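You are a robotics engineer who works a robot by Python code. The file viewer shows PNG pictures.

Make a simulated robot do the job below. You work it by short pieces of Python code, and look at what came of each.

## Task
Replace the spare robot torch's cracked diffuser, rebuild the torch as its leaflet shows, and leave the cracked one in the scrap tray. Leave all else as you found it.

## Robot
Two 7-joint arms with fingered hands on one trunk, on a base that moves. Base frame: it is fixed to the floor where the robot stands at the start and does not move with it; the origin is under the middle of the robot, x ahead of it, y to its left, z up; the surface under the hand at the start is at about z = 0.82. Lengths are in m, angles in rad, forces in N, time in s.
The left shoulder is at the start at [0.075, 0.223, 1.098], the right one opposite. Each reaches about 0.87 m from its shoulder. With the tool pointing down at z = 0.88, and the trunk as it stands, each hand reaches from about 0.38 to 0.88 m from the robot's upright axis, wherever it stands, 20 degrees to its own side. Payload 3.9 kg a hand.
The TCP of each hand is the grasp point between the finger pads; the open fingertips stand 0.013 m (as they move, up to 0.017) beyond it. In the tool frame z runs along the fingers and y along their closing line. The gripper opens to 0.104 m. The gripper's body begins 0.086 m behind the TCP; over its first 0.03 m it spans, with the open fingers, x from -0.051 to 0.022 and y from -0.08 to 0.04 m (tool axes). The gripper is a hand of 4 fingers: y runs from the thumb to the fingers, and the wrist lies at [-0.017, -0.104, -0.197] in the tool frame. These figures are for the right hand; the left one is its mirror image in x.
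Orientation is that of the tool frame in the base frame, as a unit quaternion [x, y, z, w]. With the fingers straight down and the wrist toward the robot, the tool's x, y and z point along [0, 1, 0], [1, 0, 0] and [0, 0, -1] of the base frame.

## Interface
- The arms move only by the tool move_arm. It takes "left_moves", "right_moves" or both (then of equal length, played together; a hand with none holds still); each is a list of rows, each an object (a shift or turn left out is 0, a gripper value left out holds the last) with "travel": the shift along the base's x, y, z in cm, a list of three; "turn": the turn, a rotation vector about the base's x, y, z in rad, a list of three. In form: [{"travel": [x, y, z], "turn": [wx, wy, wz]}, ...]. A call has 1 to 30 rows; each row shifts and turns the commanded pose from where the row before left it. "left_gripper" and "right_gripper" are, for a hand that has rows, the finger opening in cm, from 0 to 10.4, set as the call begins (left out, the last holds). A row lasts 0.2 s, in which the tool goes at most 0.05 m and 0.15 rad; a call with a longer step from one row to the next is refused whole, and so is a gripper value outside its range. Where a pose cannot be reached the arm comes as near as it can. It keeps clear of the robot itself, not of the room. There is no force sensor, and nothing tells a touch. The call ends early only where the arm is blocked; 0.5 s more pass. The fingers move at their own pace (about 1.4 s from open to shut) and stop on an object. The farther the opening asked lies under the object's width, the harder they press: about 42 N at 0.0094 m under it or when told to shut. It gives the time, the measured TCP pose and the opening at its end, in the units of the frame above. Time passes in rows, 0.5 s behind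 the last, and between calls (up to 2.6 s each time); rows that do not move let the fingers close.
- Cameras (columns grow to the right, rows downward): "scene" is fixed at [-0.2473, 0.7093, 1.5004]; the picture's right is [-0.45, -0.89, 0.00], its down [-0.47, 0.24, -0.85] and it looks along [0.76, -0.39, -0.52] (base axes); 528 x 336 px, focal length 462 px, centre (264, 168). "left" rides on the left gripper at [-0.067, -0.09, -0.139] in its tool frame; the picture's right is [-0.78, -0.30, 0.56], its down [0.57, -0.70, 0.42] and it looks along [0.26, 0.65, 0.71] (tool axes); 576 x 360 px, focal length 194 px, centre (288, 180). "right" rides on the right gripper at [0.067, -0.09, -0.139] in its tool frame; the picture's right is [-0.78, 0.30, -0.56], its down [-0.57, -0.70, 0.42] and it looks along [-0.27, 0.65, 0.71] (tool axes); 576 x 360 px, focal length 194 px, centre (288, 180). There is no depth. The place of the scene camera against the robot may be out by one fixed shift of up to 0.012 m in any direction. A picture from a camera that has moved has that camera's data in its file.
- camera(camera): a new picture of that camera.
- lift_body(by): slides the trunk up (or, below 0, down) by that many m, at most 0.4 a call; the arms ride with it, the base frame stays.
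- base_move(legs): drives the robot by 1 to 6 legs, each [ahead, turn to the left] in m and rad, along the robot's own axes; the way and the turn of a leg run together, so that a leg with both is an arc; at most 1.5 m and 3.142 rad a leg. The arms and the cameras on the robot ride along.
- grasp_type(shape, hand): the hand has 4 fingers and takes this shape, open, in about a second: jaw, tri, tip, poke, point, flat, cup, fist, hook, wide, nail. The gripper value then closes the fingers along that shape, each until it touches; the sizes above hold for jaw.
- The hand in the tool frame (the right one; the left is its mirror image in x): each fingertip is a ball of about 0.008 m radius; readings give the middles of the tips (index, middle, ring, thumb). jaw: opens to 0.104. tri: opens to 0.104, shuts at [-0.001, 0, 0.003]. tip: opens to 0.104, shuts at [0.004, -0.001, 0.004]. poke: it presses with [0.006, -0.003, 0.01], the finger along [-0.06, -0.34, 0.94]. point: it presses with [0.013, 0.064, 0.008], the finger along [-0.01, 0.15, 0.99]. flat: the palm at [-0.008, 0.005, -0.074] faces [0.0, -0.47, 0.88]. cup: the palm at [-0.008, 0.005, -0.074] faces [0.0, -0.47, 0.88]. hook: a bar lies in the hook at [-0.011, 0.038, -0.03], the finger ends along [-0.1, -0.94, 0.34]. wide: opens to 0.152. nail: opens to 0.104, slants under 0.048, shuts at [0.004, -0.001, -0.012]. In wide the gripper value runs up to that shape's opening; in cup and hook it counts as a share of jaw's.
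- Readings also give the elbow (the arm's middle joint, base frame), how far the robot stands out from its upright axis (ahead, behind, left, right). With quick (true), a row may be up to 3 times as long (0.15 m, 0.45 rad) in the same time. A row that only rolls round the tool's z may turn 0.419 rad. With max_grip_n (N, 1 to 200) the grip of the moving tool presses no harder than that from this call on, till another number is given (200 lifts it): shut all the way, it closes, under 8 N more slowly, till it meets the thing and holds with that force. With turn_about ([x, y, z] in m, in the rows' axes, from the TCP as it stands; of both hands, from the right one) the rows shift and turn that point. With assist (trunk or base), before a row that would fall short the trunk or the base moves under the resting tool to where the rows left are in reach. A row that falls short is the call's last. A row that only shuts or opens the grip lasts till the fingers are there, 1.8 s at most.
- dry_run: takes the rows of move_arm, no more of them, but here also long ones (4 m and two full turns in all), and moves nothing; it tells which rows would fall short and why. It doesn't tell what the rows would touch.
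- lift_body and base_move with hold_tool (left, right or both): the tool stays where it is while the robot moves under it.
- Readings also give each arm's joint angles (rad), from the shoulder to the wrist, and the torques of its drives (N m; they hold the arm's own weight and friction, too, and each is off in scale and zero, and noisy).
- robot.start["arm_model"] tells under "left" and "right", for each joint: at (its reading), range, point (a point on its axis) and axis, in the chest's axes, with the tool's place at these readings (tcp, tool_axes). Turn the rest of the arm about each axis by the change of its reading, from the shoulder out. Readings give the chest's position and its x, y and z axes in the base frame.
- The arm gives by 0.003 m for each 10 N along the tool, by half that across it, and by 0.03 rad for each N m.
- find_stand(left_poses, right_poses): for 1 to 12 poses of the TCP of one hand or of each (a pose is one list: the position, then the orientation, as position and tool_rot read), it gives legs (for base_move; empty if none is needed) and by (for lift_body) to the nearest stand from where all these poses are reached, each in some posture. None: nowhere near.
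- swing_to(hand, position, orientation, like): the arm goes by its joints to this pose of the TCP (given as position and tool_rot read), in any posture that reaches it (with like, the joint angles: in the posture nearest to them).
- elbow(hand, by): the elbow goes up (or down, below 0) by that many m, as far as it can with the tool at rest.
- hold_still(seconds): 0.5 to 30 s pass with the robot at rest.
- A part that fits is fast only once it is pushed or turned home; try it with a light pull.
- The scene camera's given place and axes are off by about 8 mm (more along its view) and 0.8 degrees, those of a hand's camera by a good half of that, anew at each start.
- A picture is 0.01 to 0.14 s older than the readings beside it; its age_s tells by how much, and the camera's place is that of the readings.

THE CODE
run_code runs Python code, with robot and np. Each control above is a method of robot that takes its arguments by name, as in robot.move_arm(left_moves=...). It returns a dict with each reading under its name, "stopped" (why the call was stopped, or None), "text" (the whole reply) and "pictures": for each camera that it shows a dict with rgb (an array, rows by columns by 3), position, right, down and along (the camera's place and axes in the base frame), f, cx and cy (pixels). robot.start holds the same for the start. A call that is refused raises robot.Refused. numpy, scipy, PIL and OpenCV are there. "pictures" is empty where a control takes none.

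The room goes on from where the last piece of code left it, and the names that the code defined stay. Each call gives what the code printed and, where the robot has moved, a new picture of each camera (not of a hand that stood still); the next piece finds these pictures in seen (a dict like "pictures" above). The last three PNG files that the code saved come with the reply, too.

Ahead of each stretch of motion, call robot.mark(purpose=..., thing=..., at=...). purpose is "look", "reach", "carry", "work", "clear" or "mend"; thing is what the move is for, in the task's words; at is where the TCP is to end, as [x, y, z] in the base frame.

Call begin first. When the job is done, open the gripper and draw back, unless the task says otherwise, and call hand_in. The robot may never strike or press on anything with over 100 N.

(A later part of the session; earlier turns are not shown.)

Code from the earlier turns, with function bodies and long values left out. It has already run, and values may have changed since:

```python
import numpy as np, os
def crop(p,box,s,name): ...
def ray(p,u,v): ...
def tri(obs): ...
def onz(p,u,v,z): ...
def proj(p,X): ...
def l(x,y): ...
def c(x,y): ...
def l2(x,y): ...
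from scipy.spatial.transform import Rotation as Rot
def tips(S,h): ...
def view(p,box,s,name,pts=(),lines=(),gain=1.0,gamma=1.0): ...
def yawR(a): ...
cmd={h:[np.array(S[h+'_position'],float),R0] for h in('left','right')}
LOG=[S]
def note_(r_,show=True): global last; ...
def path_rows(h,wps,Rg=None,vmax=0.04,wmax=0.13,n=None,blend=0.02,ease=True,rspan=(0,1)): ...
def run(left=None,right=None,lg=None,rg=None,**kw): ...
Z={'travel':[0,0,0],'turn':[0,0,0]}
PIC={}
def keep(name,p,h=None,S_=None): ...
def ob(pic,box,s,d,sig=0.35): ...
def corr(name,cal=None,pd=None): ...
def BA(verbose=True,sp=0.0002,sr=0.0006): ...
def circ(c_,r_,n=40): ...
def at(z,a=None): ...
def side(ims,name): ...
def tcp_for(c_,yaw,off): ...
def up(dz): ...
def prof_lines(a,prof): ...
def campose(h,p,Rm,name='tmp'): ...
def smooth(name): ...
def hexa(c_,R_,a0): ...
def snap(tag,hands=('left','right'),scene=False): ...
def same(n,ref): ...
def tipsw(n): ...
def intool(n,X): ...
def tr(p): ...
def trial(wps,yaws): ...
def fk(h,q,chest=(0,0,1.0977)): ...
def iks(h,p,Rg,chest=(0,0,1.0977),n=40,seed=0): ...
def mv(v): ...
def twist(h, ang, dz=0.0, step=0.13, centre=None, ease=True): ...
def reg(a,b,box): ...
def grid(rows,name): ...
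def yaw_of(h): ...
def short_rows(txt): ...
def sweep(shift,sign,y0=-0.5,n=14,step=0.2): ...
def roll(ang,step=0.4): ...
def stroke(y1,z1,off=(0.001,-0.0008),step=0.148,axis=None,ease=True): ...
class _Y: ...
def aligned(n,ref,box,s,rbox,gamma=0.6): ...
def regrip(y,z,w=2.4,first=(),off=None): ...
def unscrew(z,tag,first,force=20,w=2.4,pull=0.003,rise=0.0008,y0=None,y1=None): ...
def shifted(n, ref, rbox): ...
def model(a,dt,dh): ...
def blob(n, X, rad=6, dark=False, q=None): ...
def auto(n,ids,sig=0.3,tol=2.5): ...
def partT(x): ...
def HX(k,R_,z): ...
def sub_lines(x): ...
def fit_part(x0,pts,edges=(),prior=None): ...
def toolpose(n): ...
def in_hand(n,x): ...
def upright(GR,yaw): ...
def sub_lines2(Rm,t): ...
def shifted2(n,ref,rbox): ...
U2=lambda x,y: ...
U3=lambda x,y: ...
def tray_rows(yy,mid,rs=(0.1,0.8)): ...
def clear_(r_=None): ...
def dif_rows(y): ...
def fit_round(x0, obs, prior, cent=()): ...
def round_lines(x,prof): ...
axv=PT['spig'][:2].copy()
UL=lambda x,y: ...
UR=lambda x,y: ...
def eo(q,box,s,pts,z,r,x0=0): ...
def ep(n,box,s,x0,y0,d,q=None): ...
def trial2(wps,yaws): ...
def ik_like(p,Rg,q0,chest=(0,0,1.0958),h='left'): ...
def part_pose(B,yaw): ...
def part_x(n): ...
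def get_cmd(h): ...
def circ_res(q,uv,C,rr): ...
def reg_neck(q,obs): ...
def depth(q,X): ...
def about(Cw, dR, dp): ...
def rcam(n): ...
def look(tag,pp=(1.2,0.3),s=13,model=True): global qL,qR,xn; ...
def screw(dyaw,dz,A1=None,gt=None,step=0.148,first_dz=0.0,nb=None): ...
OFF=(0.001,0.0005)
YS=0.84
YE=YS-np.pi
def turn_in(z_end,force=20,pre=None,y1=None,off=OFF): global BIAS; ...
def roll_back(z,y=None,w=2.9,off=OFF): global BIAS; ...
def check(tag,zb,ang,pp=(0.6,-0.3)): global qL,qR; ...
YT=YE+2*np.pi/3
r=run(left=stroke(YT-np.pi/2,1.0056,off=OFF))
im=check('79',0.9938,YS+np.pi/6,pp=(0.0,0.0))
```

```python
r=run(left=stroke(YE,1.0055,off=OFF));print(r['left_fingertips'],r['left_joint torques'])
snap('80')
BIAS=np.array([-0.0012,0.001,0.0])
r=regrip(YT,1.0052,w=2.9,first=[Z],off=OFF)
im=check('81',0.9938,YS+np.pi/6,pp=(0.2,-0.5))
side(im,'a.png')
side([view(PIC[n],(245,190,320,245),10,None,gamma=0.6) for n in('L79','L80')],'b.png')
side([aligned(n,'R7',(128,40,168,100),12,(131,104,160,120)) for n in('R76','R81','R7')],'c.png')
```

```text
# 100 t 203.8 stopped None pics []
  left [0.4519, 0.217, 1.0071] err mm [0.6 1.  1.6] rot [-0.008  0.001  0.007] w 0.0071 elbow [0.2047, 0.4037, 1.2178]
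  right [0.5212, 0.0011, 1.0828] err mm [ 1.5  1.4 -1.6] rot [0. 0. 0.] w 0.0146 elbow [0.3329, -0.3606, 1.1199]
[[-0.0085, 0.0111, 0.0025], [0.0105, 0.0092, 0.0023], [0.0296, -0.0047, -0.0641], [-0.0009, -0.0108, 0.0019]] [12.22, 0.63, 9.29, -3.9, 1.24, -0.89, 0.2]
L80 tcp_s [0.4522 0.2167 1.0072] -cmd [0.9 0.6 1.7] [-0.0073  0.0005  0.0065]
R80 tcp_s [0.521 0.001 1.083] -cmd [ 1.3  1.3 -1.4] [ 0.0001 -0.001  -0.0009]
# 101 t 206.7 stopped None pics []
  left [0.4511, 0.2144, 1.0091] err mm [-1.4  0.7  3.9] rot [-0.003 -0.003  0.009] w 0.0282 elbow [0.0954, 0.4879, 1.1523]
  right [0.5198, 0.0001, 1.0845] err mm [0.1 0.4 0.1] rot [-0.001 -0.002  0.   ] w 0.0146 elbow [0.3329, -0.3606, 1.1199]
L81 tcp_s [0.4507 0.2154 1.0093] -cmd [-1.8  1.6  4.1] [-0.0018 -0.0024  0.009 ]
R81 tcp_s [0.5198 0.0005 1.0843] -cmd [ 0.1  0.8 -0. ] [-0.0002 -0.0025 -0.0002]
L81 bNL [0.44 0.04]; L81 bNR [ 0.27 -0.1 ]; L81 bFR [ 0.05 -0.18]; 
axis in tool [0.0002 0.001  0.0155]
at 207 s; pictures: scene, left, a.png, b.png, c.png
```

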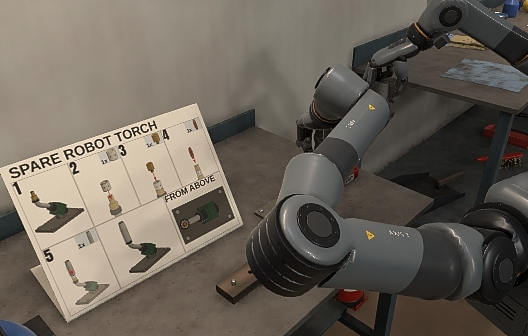

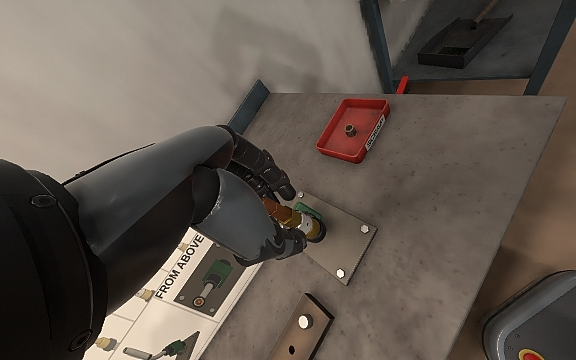

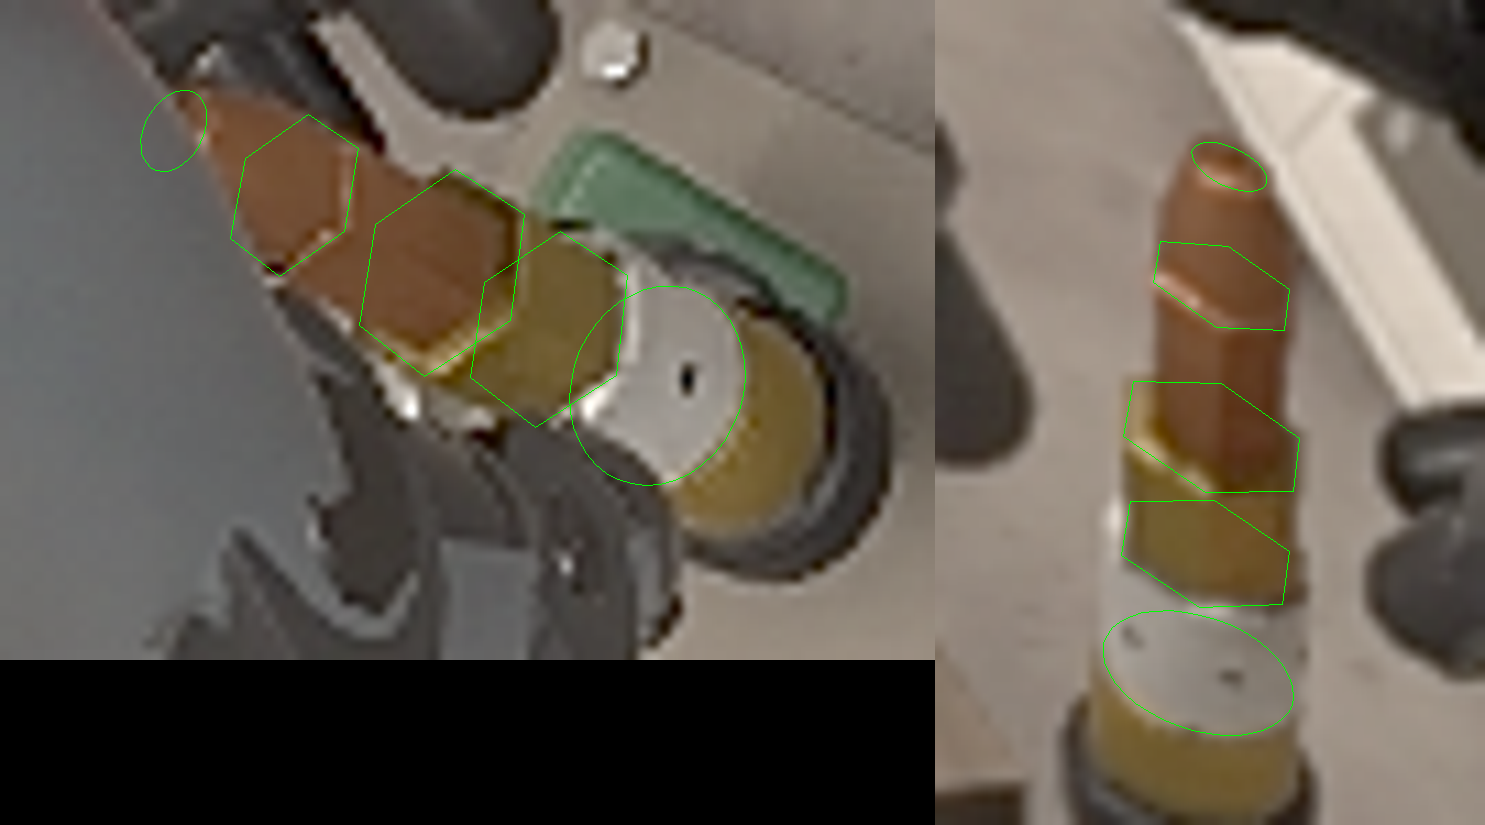

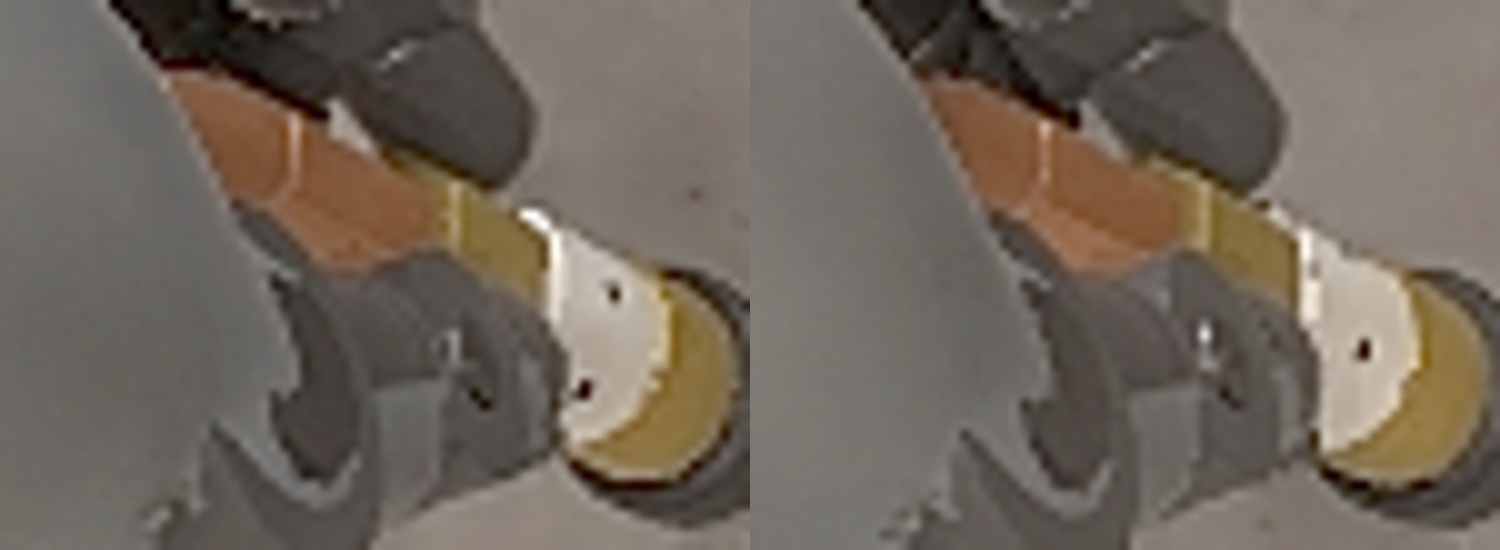

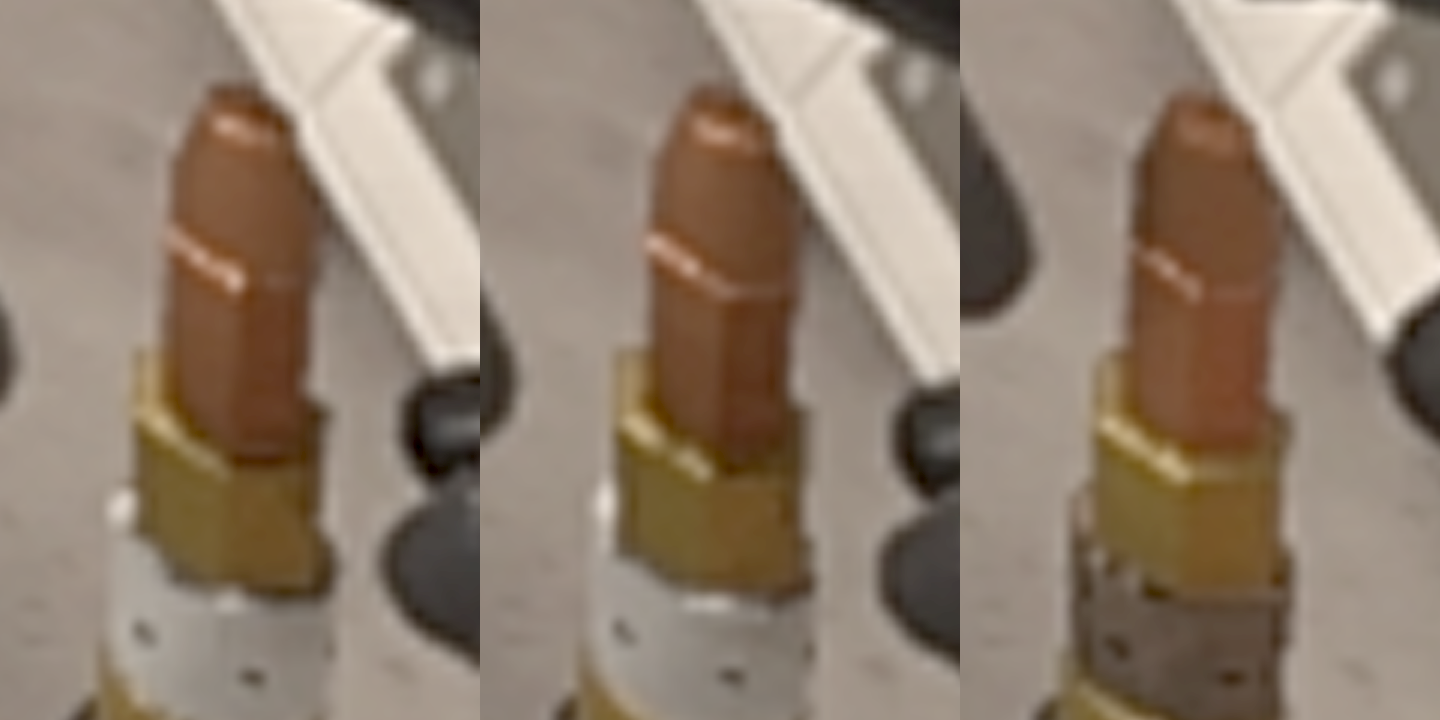

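```python
r=run(left=[mv([0.0002,-0.0006,-0.0005]),Z,Z],lg=0,max_grip_n=25);print(r['left_fingertips'],r['left_joint torques'])
snap('82')
BIAS=np.array([0.0003,0.0008,0.0])
r=run(left=stroke(YT-np.pi/2,1.0053,off=OFF));print(r['left_fingertips'],r['left_joint torques'])
im=check('83',0.9938,YS+np.pi/6,pp=(0.0,0.0))
side(im,'a.png')
side([view(PIC[n],(245,190,320,245),10,None,gamma=0.6) for n in('L79','L83')],'b.png')
```

```text
# 102 t 208.6 stopped None pics []
  left [0.45, 0.214, 1.0085] err mm [-2.7  0.9  3.8] rot [-0.003  0.     0.007] w 0.0065 elbow [0.0954, 0.4879, 1.1523]
  right [0.5194, -0.0002, 1.0848] err mm [-0.3  0.1  0.4] rot [-0.001 -0.002  0.   ] w 0.0146 elbow [0.3329, -0.3606, 1.1199]
[[-0.0078, 0.0101, 0.0045], [0.0109, 0.0103, 0.003], [0.0301, -0.0078, -0.0618], [-0.0002, -0.0115, 0.0029]] [6.26, 4.45, 8.37, -6.73, -1.9, 0.65, -0.01]
L82 tcp_s [0.4499 0.2141 1.0081] -cmd [-2.8  1.   3.4] [-0.0009  0.0001  0.0072]
R82 tcp_s [0.5194 0.0002 1.0846] -cmd [-0.3  0.5  0.2] [ 0.     -0.0027 -0.0002]
# 103 t 211.7 stopped None pics []
  left [0.4529, 0.2173, 1.0076] err mm [2.1 1.8 2.3] rot [-0.006 -0.003  0.009] w 0.0054 elbow [0.1579, 0.438, 1.2085]
  right [0.5213, -0.0008, 1.0842] err mm [ 1.6 -0.5 -0.2] rot [-0.001 -0.002  0.   ] w 0.0146 elbow [0.3345, -0.3614, 1.1172]
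[[-0.0079, 0.0116, 0.0045], [0.0109, 0.0096, 0.0032], [0.0298, -0.0043, -0.0651], [-0.0041, -0.0121, 0.0031]] [9.65, 2.85, 9.54, -4.05, 1.11, -0.62, 0.07]
L83 tcp_s [0.4524 0.2175 1.0075] -cmd [1.6 2.  2.2] [-0.0066 -0.0042  0.0084]
R83 tcp_s [0.5209 0.0007 1.084 ] -cmd [ 1.1  1.  -0.4] [ 0.0001 -0.0018 -0.0004]
L83 bNL [0.18 0.75]; L83 bNR [0.27 0.61]; L83 bFR [-0.    0.52]; 
axis in tool [0.     0.0013 0.0139]
at 212 s; pictures: scene, left, a.png, b.png
```

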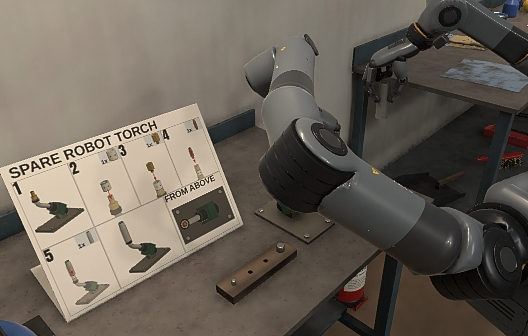

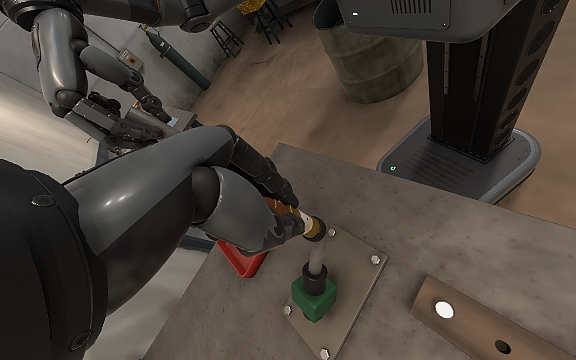

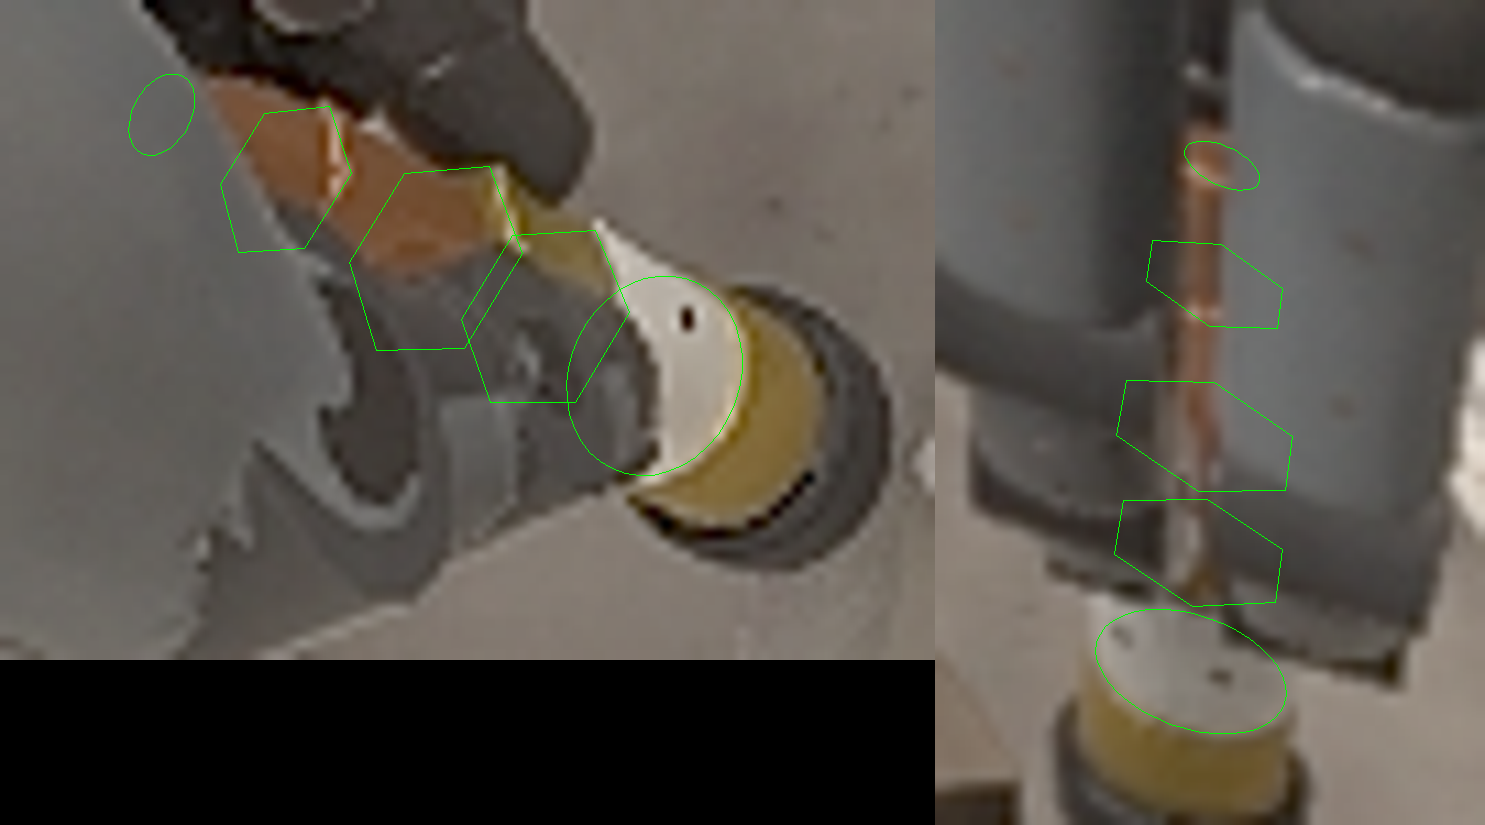

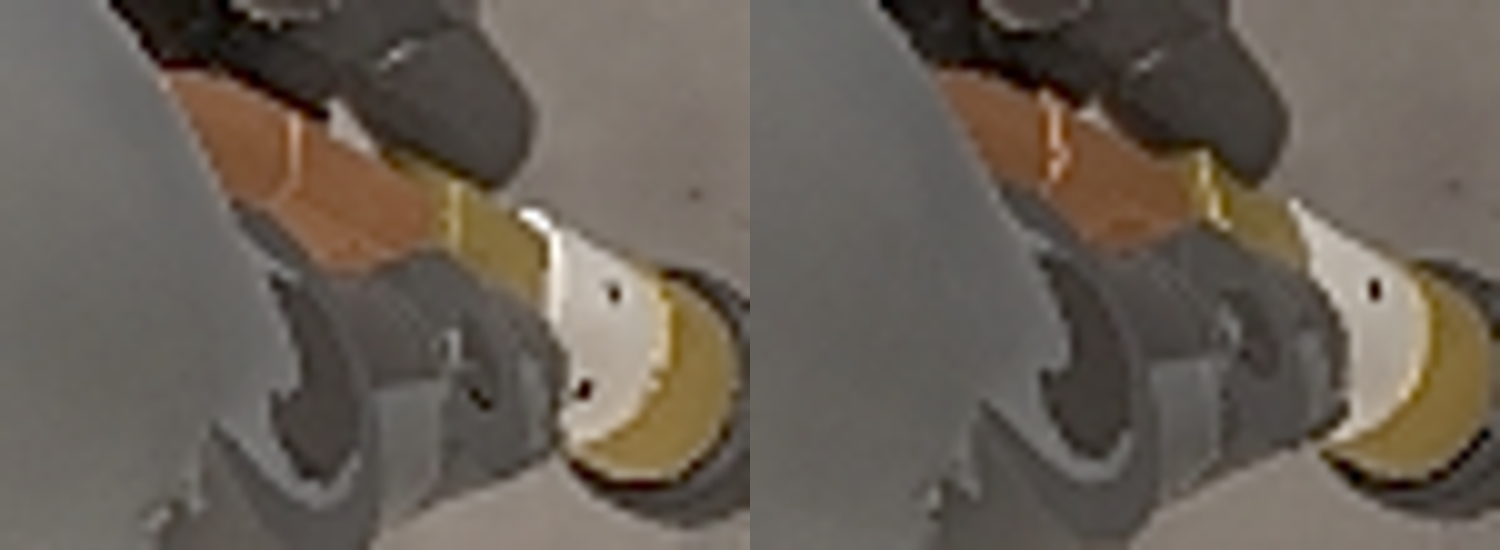

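```python
for i in list(range(18,30))+[43,44,45,97,98,99,100,102,103]:
    r_=LOG[i];v=Rot.from_quat(r_['left_tool_rot']).apply([0,1,0])
    print(i,round(float(np.arctan2(v[1],v[0])),2),r_['left_joint torques'],[r_['left_fingertips'][k] for k in(0,1,3)])
```

```text
18 -1.25 [7.31, 6.09, 7.71, -5.82, -0.55, 0.25, -0.02] [[-0.008, 0.0097, 0.0039], [0.0113, 0.008, 0.0045], [0.0, -0.0138, 0.0024]]
19 -1.24 [11.47, 4.89, 12.2, -7.71, -0.27, 1.46, 0.11] [[-0.0071, 0.0079, 0.0046], [0.0107, 0.0056, 0.003], [-0.0008, -0.0116, 0.0016]]
20 -0.74 [8.15, 6.23, 10.77, -6.7, -1.6, 0.95, 0.09] [[-0.0071, 0.0071, 0.005], [0.0112, 0.0073, 0.0037], [0.0016, -0.0098, 0.0016]]
21 0.1 [9.1, 2.63, 10.05, -8.04, -2.63, -0.74, -0.01] [[-0.0072, 0.0087, 0.005], [0.011, 0.0053, 0.0027], [-0.002, -0.011, 0.0028]]
22 0.85 [10.41, 0.99, 7.48, -9.93, -3.26, -1.82, 0.21] [[-0.0067, 0.0067, 0.0039], [0.0107, 0.0039, 0.0036], [0.0007, -0.0117, 0.0031]]
23 0.85 [12.57, 0.32, 10.0, -11.55, -3.77, -1.4, 0.22] [[-0.0067, 0.0067, 0.0039], [0.0105, 0.0051, 0.0031], [0.0007, -0.0117, 0.0031]]
24 0.85 [14.39, 0.61, 11.6, -12.32, -4.42, -1.49, 0.35] [[-0.0067, 0.0071, 0.0049], [0.0105, 0.0051, 0.0031], [-0.0007, -0.0096, 0.0016]]
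25 0.85 [6.92, 1.39, 5.94, -5.73, -0.83, -0.48, -0.06] [[-0.0078, 0.0085, 0.0055], [0.0105, 0.0051, 0.0031], [0.0002, -0.0108, 0.0033]]
26 -2.29 [11.25, -0.1, 7.81, -5.05, 0.0, -0.22, 0.12] [[-0.01, 0.0203, 0.0036], [0.0111, 0.0199, 0.0042], [0.0005, -0.021, 0.0033]]
27 -2.29 [11.76, 0.39, 8.58, -5.34, 0.14, -0.01, 0.02] [[-0.0069, 0.0067, 0.0035], [0.0112, 0.0065, 0.0032], [0.0, -0.0123, 0.002]]
28 -0.71 [7.41, 4.83, 8.93, -5.3, -1.44, 1.25, 0.09] [[-0.0069, 0.0067, 0.0035], [0.0113, 0.0063, 0.0019], [0.0002, -0.0114, 0.0031]]
29 0.85 [9.35, 0.46, 8.12, -7.73, -2.01, -1.49, 0.05] [[-0.0069, 0.0067, 0.0035], [0.0113, 0.0063, 0.0019], [0.0002, -0.0114, 0.0031]]
43 -1.62 [9.74, 4.05, 9.25, -4.43, 0.48, 0.38, 0.08] [[-0.008, 0.0132, 0.0043], [0.0114, 0.0112, 0.0045], [0.0015, -0.013, 0.0031]]
44 -0.3 [8.18, 5.9, 10.75, -6.49, -2.06, 1.55, 0.17] [[-0.0079, 0.0116, 0.003], [0.0109, 0.01, 0.0023], [0.0003, -0.0118, 0.0034]]
45 0.99 [9.68, -0.88, 7.63, -7.62, -2.12, -1.87, 0.01] [[-0.0079, 0.0116, 0.003], [0.0109, 0.01, 0.0023], [0.0003, -0.0118, 0.0034]]
97 -0.2 [5.92, 4.16, 7.75, -4.76, -1.05, 0.27, 0.03] [[-0.0075, 0.0154, 0.0036], [0.0111, 0.0117, 0.0039], [0.0001, -0.0146, 0.0025]]
98 -0.67 [6.91, 6.06, 9.29, -4.21, -0.6, 0.96, 0.18] [[-0.0075, 0.0118, 0.0045], [0.0109, 0.009, 0.004], [-0.0012, -0.0116, 0.0017]]
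99 -1.77 [9.39, 2.96, 8.99, -4.57, 0.71, -0.43, 0.19] [[-0.0077, 0.0107, 0.0032], [0.0109, 0.009, 0.004], [-0.0003, -0.0111, 0.0022]]
100 -2.29 [12.22, 0.63, 9.29, -3.9, 1.24, -0.89, 0.2] [[-0.0085, 0.0111, 0.0025], [0.0105, 0.0092, 0.0023], [-0.0009, -0.0108, 0.0019]]
102 -0.2 [6.26, 4.45, 8.37, -6.73, -1.9, 0.65, -0.01] [[-0.0078, 0.0101, 0.0045], [0.0109, 0.0103, 0.003], [-0.0002, -0.0115, 0.0029]]
103 -1.77 [9.65, 2.85, 9.54, -4.05, 1.11, -0.62, 0.07] [[-0.0079, 0.0116, 0.0045], [0.0109, 0.0096, 0.0032], [-0.0041, -0.0121, 0.0031]]
at 212 s; pictures: none, as the robot has not moved
```

```python
robot.mark(purpose='reach',thing='contact tip',at=[float(axv[0]),float(axv[1]),1.0235])
BIAS=np.array([-0.0012,0.001,0.0])
r=regrip(YT,1.022,w=2.7,first=[Z,up(0.0165)],off=OFF)
im=check('84',0.9938,YS+np.pi/6,pp=(0.2,-0.5))
side(im,'a.png')
side([aligned(n,'R7',(128,40,168,100),14,(131,104,160,120)) for n in('R81','R84','R7')],'c.png')
```

```text
# 104 t 214.5 stopped None pics []
  left [0.4509, 0.2151, 1.0267] err mm [-1.6  1.4  4.7] rot [-0.003  0.003  0.01 ] w 0.0262 elbow [0.0978, 0.487, 1.1575]
  right [0.5202, -0.0001, 1.0849] err mm [0.5 0.2 0.5] rot [-0.001 -0.002  0.   ] w 0.0146 elbow [0.3345, -0.3614, 1.1172]
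L84 tcp_s [0.4504 0.2161 1.0266] -cmd [-2.1  2.4  4.6] [-0.0019  0.0027  0.0099]
R84 tcp_s [0.52   0.0003 1.0842] -cmd [ 0.3  0.6 -0.2] [ 0.0002 -0.0022 -0.0011]
L84 bNL [-0.19  0.17]; L84 bNR [-0.26  0.21]; L84 bFR [-0.13  0.26]; 
axis in tool [0.0002 0.0016 0.0328]
at 214 s; pictures: scene, left, a.png, c.png
```

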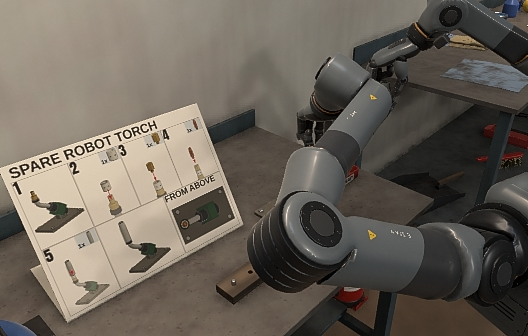

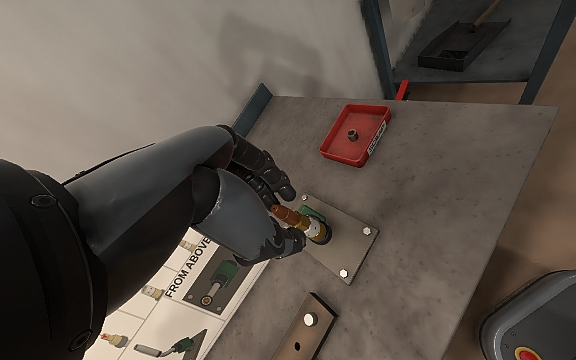

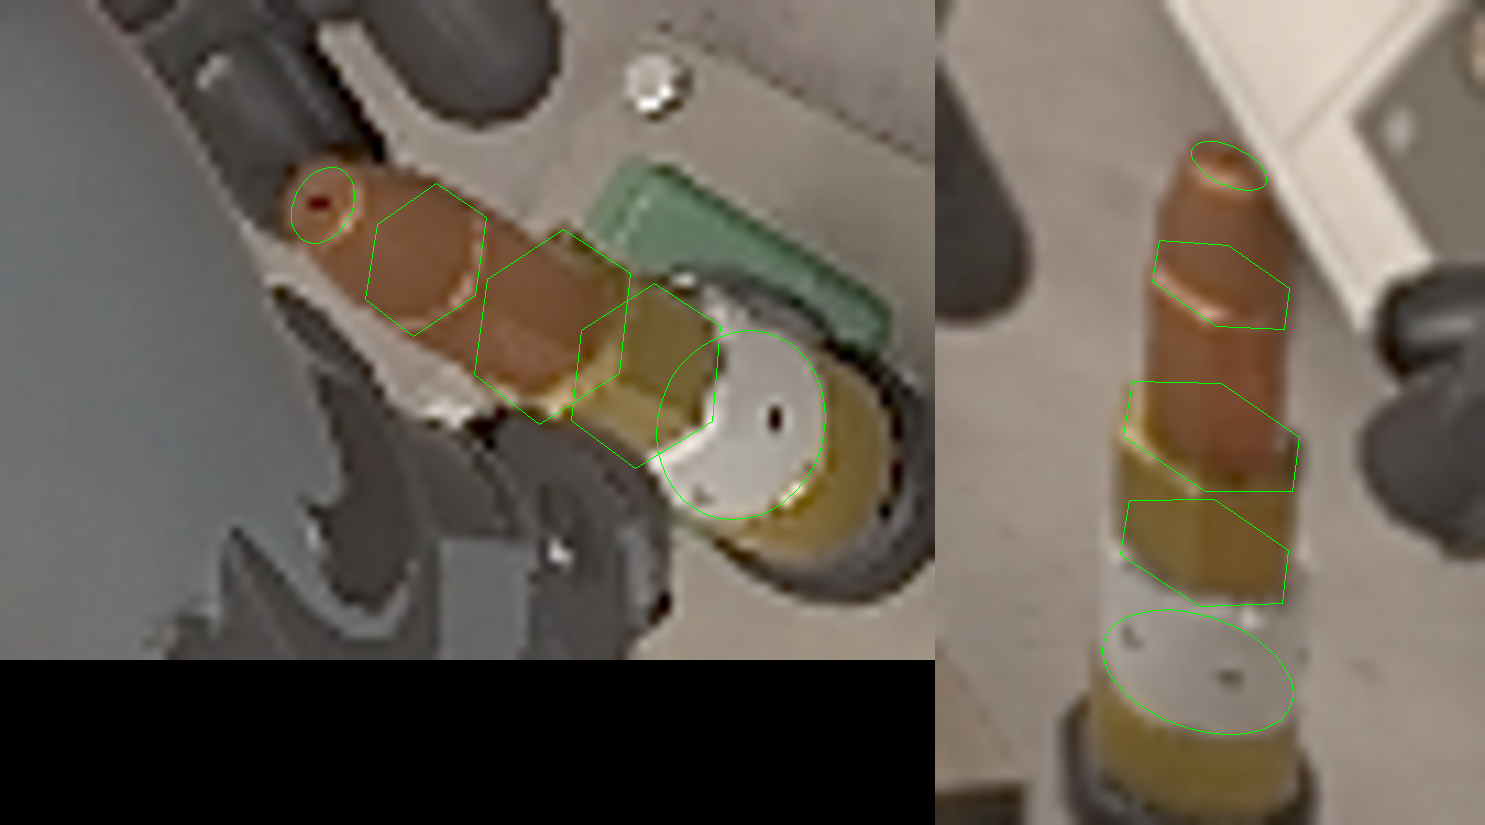

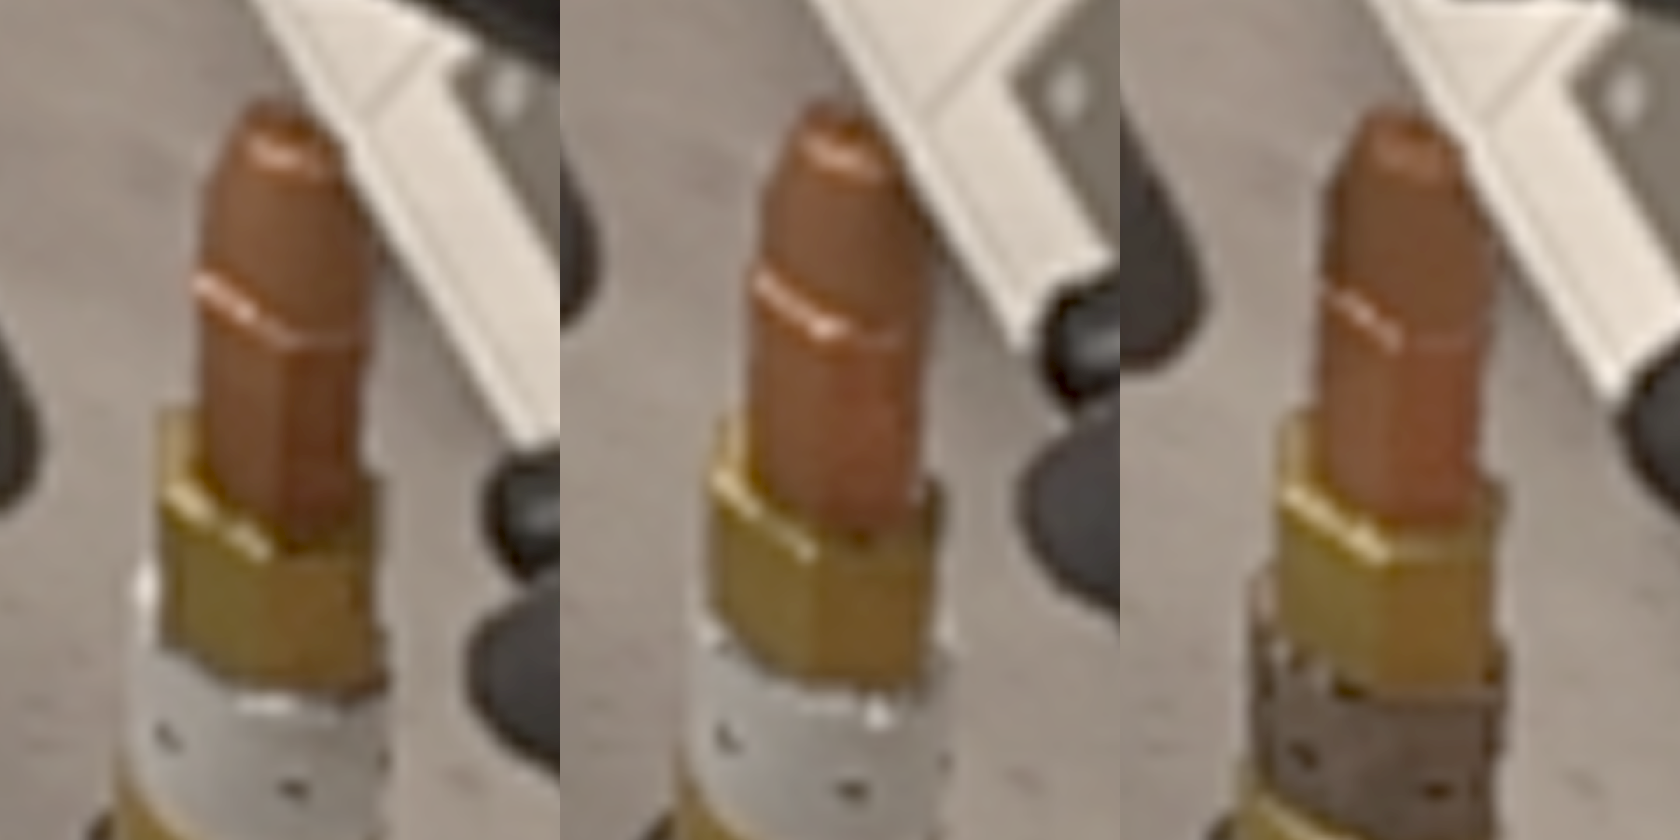

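```python
robot.mark(purpose='work',thing='contact tip',at=[float(axv[0]),float(axv[1]),1.0235])
r=run(left=[mv([0.0004,-0.0008,-0.0012]),Z,Z],lg=0,max_grip_n=22);print(r['left_fingertips'],r['left_joint torques'])
snap('85')
BIAS=np.array([0.0003,0.0008,0.0])
r=run(left=stroke(YT-np.pi/6,1.0208,off=OFF));print(r['left_fingertips'],r['left_joint torques'])
im=check('86',0.9938,YS+np.pi/6-0.08,pp=(0.2,-0.5))
side(im,'a.png')
side([view(PIC[n],(260,195,325,245),12,None,gamma=0.6) for n in('L85','L86')],'b.png')
side([aligned(n,'R7',(128,40,168,100),12,(131,104,160,120)) for n in('R84','R85','R86','R7')],'c.png')
```

```text
# 105 t 215.5 stopped None pics []
  left [0.451, 0.2142, 1.0239] err mm [-1.9  1.3  3.1] rot [-0.002  0.006  0.005] w 0.0019 elbow [0.0953, 0.4868, 1.1604]
  right [0.5201, -0.0005, 1.085] err mm [ 0.4 -0.2  0.6] rot [-0.001 -0.002  0.   ] w 0.0146 elbow [0.3345, -0.3614, 1.1172]
[[-0.0082, 0.0083, 0.004], [0.011, 0.0083, 0.0044], [0.03, -0.0063, -0.0544], [-0.0004, -0.013, 0.0044]] [6.56, 5.64, 7.69, -5.46, -1.14, 0.29, -0.03]
L85 tcp_s [0.4506 0.2144 1.0242] -cmd [-2.3  1.5  3.4] [-0.0018  0.0043  0.0051]
R85 tcp_s [ 0.5199 -0.0001  1.0842] -cmd [ 0.2  0.2 -0.2] [ 0.0004 -0.0022 -0.0011]
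# 106 t 216.8 stopped None pics []
  left [0.4495, 0.2161, 1.0234] err mm [-1.2  1.7  2.6] rot [-0.    -0.     0.005] w 0.0011 elbow [0.0954, 0.4861, 1.1556]
  right [0.5201, 0.0008, 1.0837] err mm [ 0.4  1.1 -0.7] rot [-0.001 -0.002  0.   ] w 0.0146 elbow [0.3345, -0.3614, 1.1172]
[[-0.0068, 0.0088, 0.0051], [0.0111, 0.0058, 0.0032], [0.0296, -0.0048, -0.063], [-0.0023, -0.0096, 0.0025]] [6.95, 6.82, 9.06, -4.89, -0.34, 1.25, 0.12]
L86 tcp_s [0.4496 0.216  1.024 ] -cmd [-1.1  1.6  3.2] [0.0023 0.     0.0045]
R86 tcp_s [0.5197 0.001  1.0837] -cmd [-0.1  1.3 -0.7] [-0.0008 -0.002  -0.    ]
L86 bNL [0.08 0.09]; L86 bNR [0.05 0.18]; 
axis in tool [0.0013 0.002  0.0303]
at 217 s; pictures: scene, left, a.png, b.png, c.png
```

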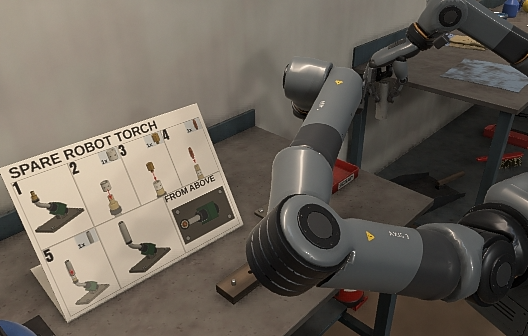

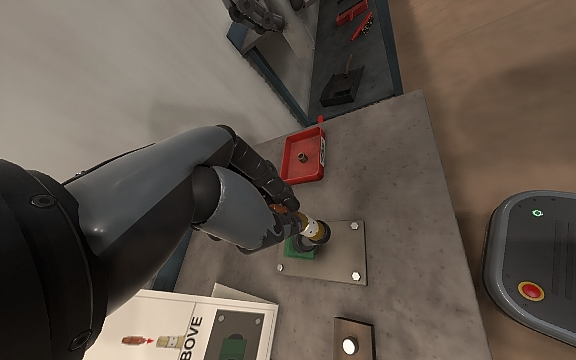

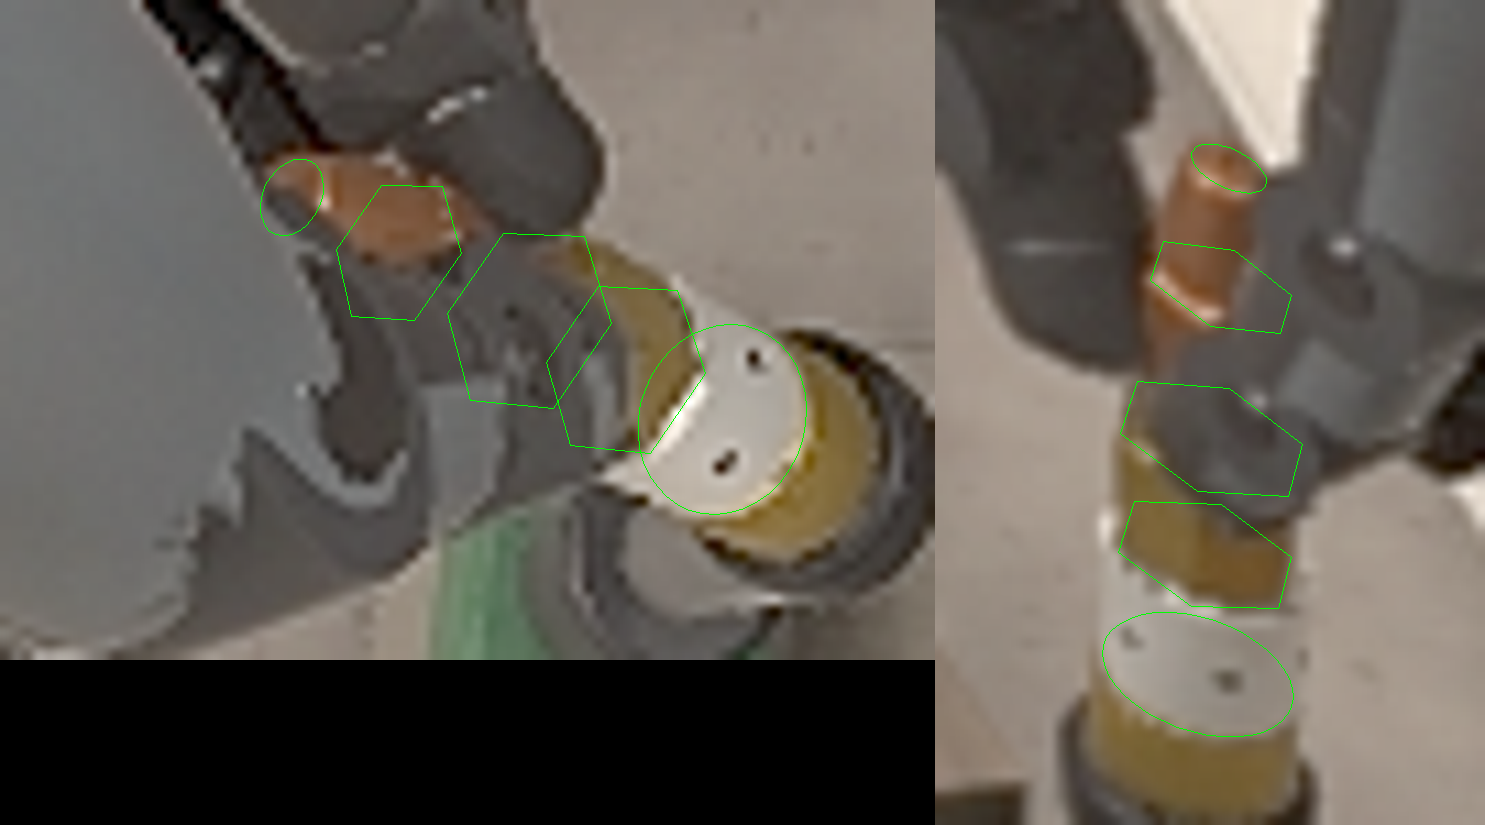

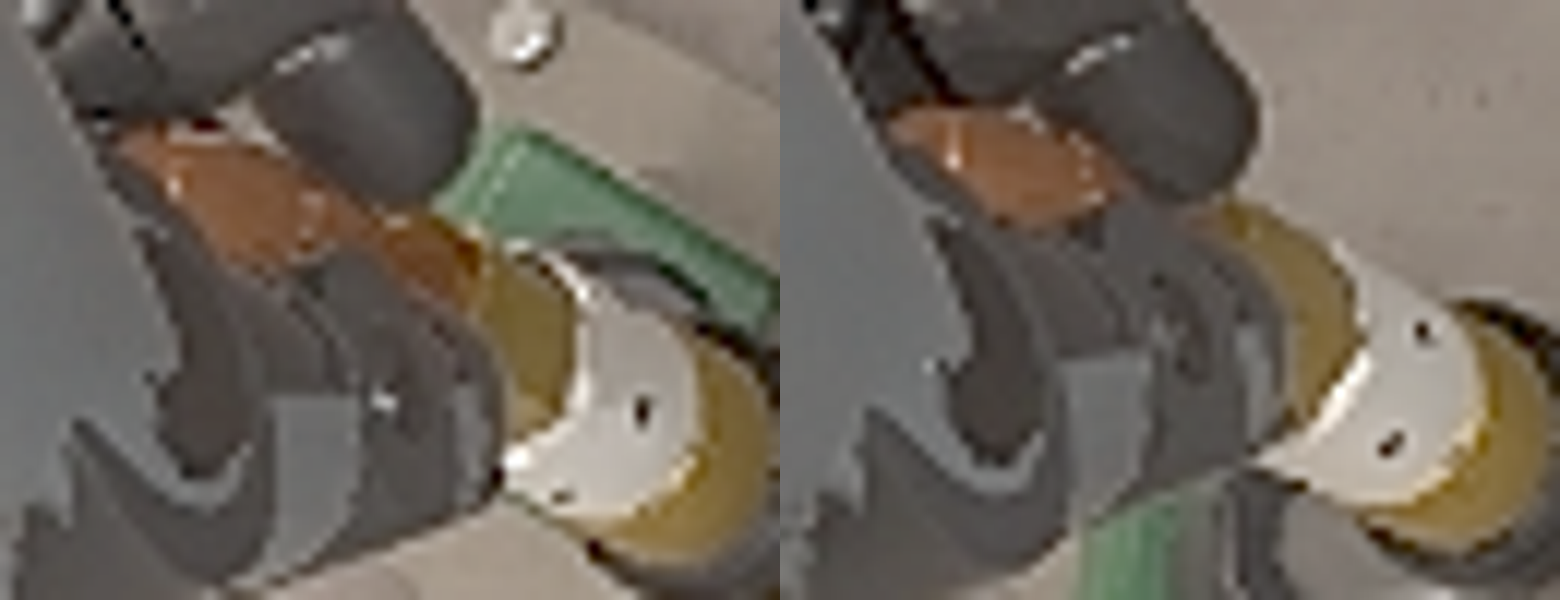

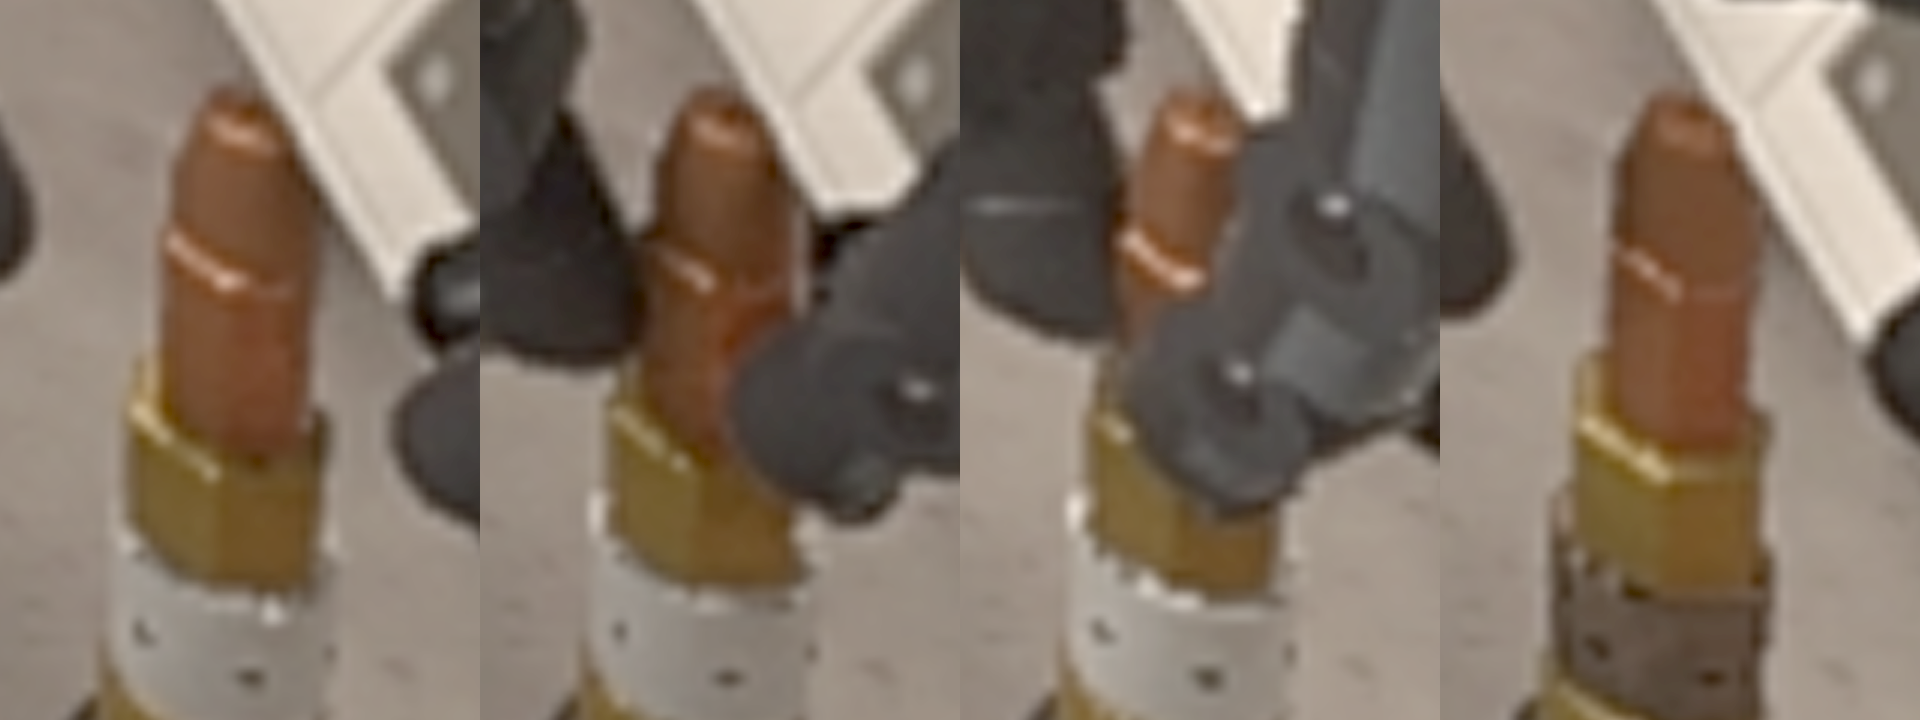

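```python
pl=cmd['left'][0].copy();LP=np.array([0.43,0.42,1.04])
lrows=[Z]+path_rows('left',[pl+[0,0,0.055],np.array([0.445,0.29,1.078]),LP],yawR(-0.9),vmax=0.042,blend=[0.02,0.04],rspan=(0.2,1))
RH_=np.array([0.4504,0.2168,1.122])
rrows=[Z]*5+path_rows('right',[np.array([0.478,0.135,1.126]),RH_],yawR(0.85),vmax=0.04,blend=0.04)
n=max(len(lrows),len(rrows));lrows+= [Z]*(n-len(lrows));rrows+=[Z]*(n-len(rrows))
PLs=pl+np.cumsum([np.array(w['travel'])/100 for w in lrows],0);PRs=cmd['right'][0]+np.cumsum([np.array(w['travel'])/100 for w in rrows],0)
print(np.round(np.c_[PLs,PRs,np.linalg.norm(PLs-PRs,axis=1)],3))
t=robot.dry_run(left_moves=lrows+[Z],right_moves=rrows+[up(-0.112)])['text'].split('\n')[0];print(t)
assert t.startswith('every')
robot.mark(purpose='carry',thing='nozzle',at=[0.4504,0.2168,1.012])
r=run(left=lrows,right=rrows,lg=3.2);print(r['right_joint angles'],r['right_fingertips'],r['right_joint torques'])
snap('87',scene=True)
auto('L87',['bNL','bNR','bFL','bFR','peg','h1','h2'],tol=2.5);auto('R87',['bNL','bNR','bFL','bFR','peg','h1','h2'],tol=2.5);BA(verbose=False,sp=0.0006,sr=0.0012)
qL=corr('L87');qR=corr('R87');qC=corr('C87')
for q in(qL,qR,qC):print(np.round([proj(q,np.r_[axv,z]) for z in(0.96,1.0435,1.07,1.157)],1).tolist())
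```

```text
[[ 0.451  0.214  1.021  0.52  -0.     1.084  0.234]
 [ 0.451  0.214  1.04   0.52  -0.     1.084  0.23 ]
 [ 0.45   0.226  1.075  0.52  -0.     1.084  0.237]
 [ 0.447  0.265  1.077  0.52  -0.     1.084  0.275]
 [ 0.443  0.304  1.073  0.52  -0.     1.084  0.314]
 [ 0.439  0.341  1.063  0.515  0.016  1.089  0.335]
 [ 0.435  0.379  1.052  0.505  0.048  1.099  0.341]
 [ 0.432  0.407  1.044  0.495  0.081  1.109  0.339]
 [ 0.43   0.42   1.04   0.485  0.113  1.119  0.321]
 [ 0.43   0.42   1.04   0.474  0.147  1.124  0.289]
 [ 0.43   0.42   1.04   0.463  0.18   1.124  0.256]
 [ 0.43   0.42   1.04   0.454  0.205  1.123  0.232]
 [ 0.43   0.42   1.04   0.45   0.217  1.122  0.22 ]]
every row is in reach
# 107 t 221.0 stopped None pics []
  left [0.4299, 0.4216, 1.0431] err mm [-0.1  1.6  3.1] rot [-0.007  0.002  0.008] w 0.0323 elbow [0.0624, 0.5087, 1.084]
  right [0.4509, 0.2165, 1.1224] err mm [ 0.5 -0.3  0.4] rot [-0.001 -0.002 -0.003] w 0.0146 elbow [0.3571, -0.1845, 1.1824]
[1.927, 0.398, -0.927, 1.216, -1.618, 1.44, -2.69] [[0.0083, 0.0112, 0.0033], [-0.0114, 0.0163, 0.0044], [-0.03, -0.0041, -0.0638], [0.0002, -0.0175, 0.0026]] [15.8, 7.89, 8.52, -1.02, 0.38, -0.93, 0.15]
L87 tcp_s [0.4294 0.4214 1.0438] -cmd [-0.6  1.4  3.8] [-0.0056  0.0017  0.0083]
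R87 tcp_s [0.4512 0.2169 1.1228] -cmd [0.8 0.1 0.8] [-0.0007 -0.0033 -0.0023]
L87 bNL [-0.02  0.38]; L87 bNR [-0.14  0.11]; L87 bFL [-0.01  0.36]; L87 bFR [-0.16  0.55]; L87 peg [-0.2   0.53]; L87 h1 [-0.15  0.46]; L87 h2 [-0.28  0.35]; 
R87 bNL [ 0.41 -0.59]; R87 bNR [ 0.07 -0.41]; R87 bFL [ 0.12 -0.34]; R87 peg [ 0.31 -0.62]; R87 h1 [ 0.26 -0.59]; R87 h2 [ 0.3  -0.72]; 
[[336.6, 108.2], [313.2, 64.5], [303.4, 46.1], [256.0, -42.4]]
[[224.5, 247.3], [248.3, 234.8], [258.7, 229.4], [312.0, 201.5]]
[[318.1, 180.5], [320.2, 146.1], [320.9, 134.6], [323.3, 94.1]]
at 221 s; pictures: scene, right, left
```

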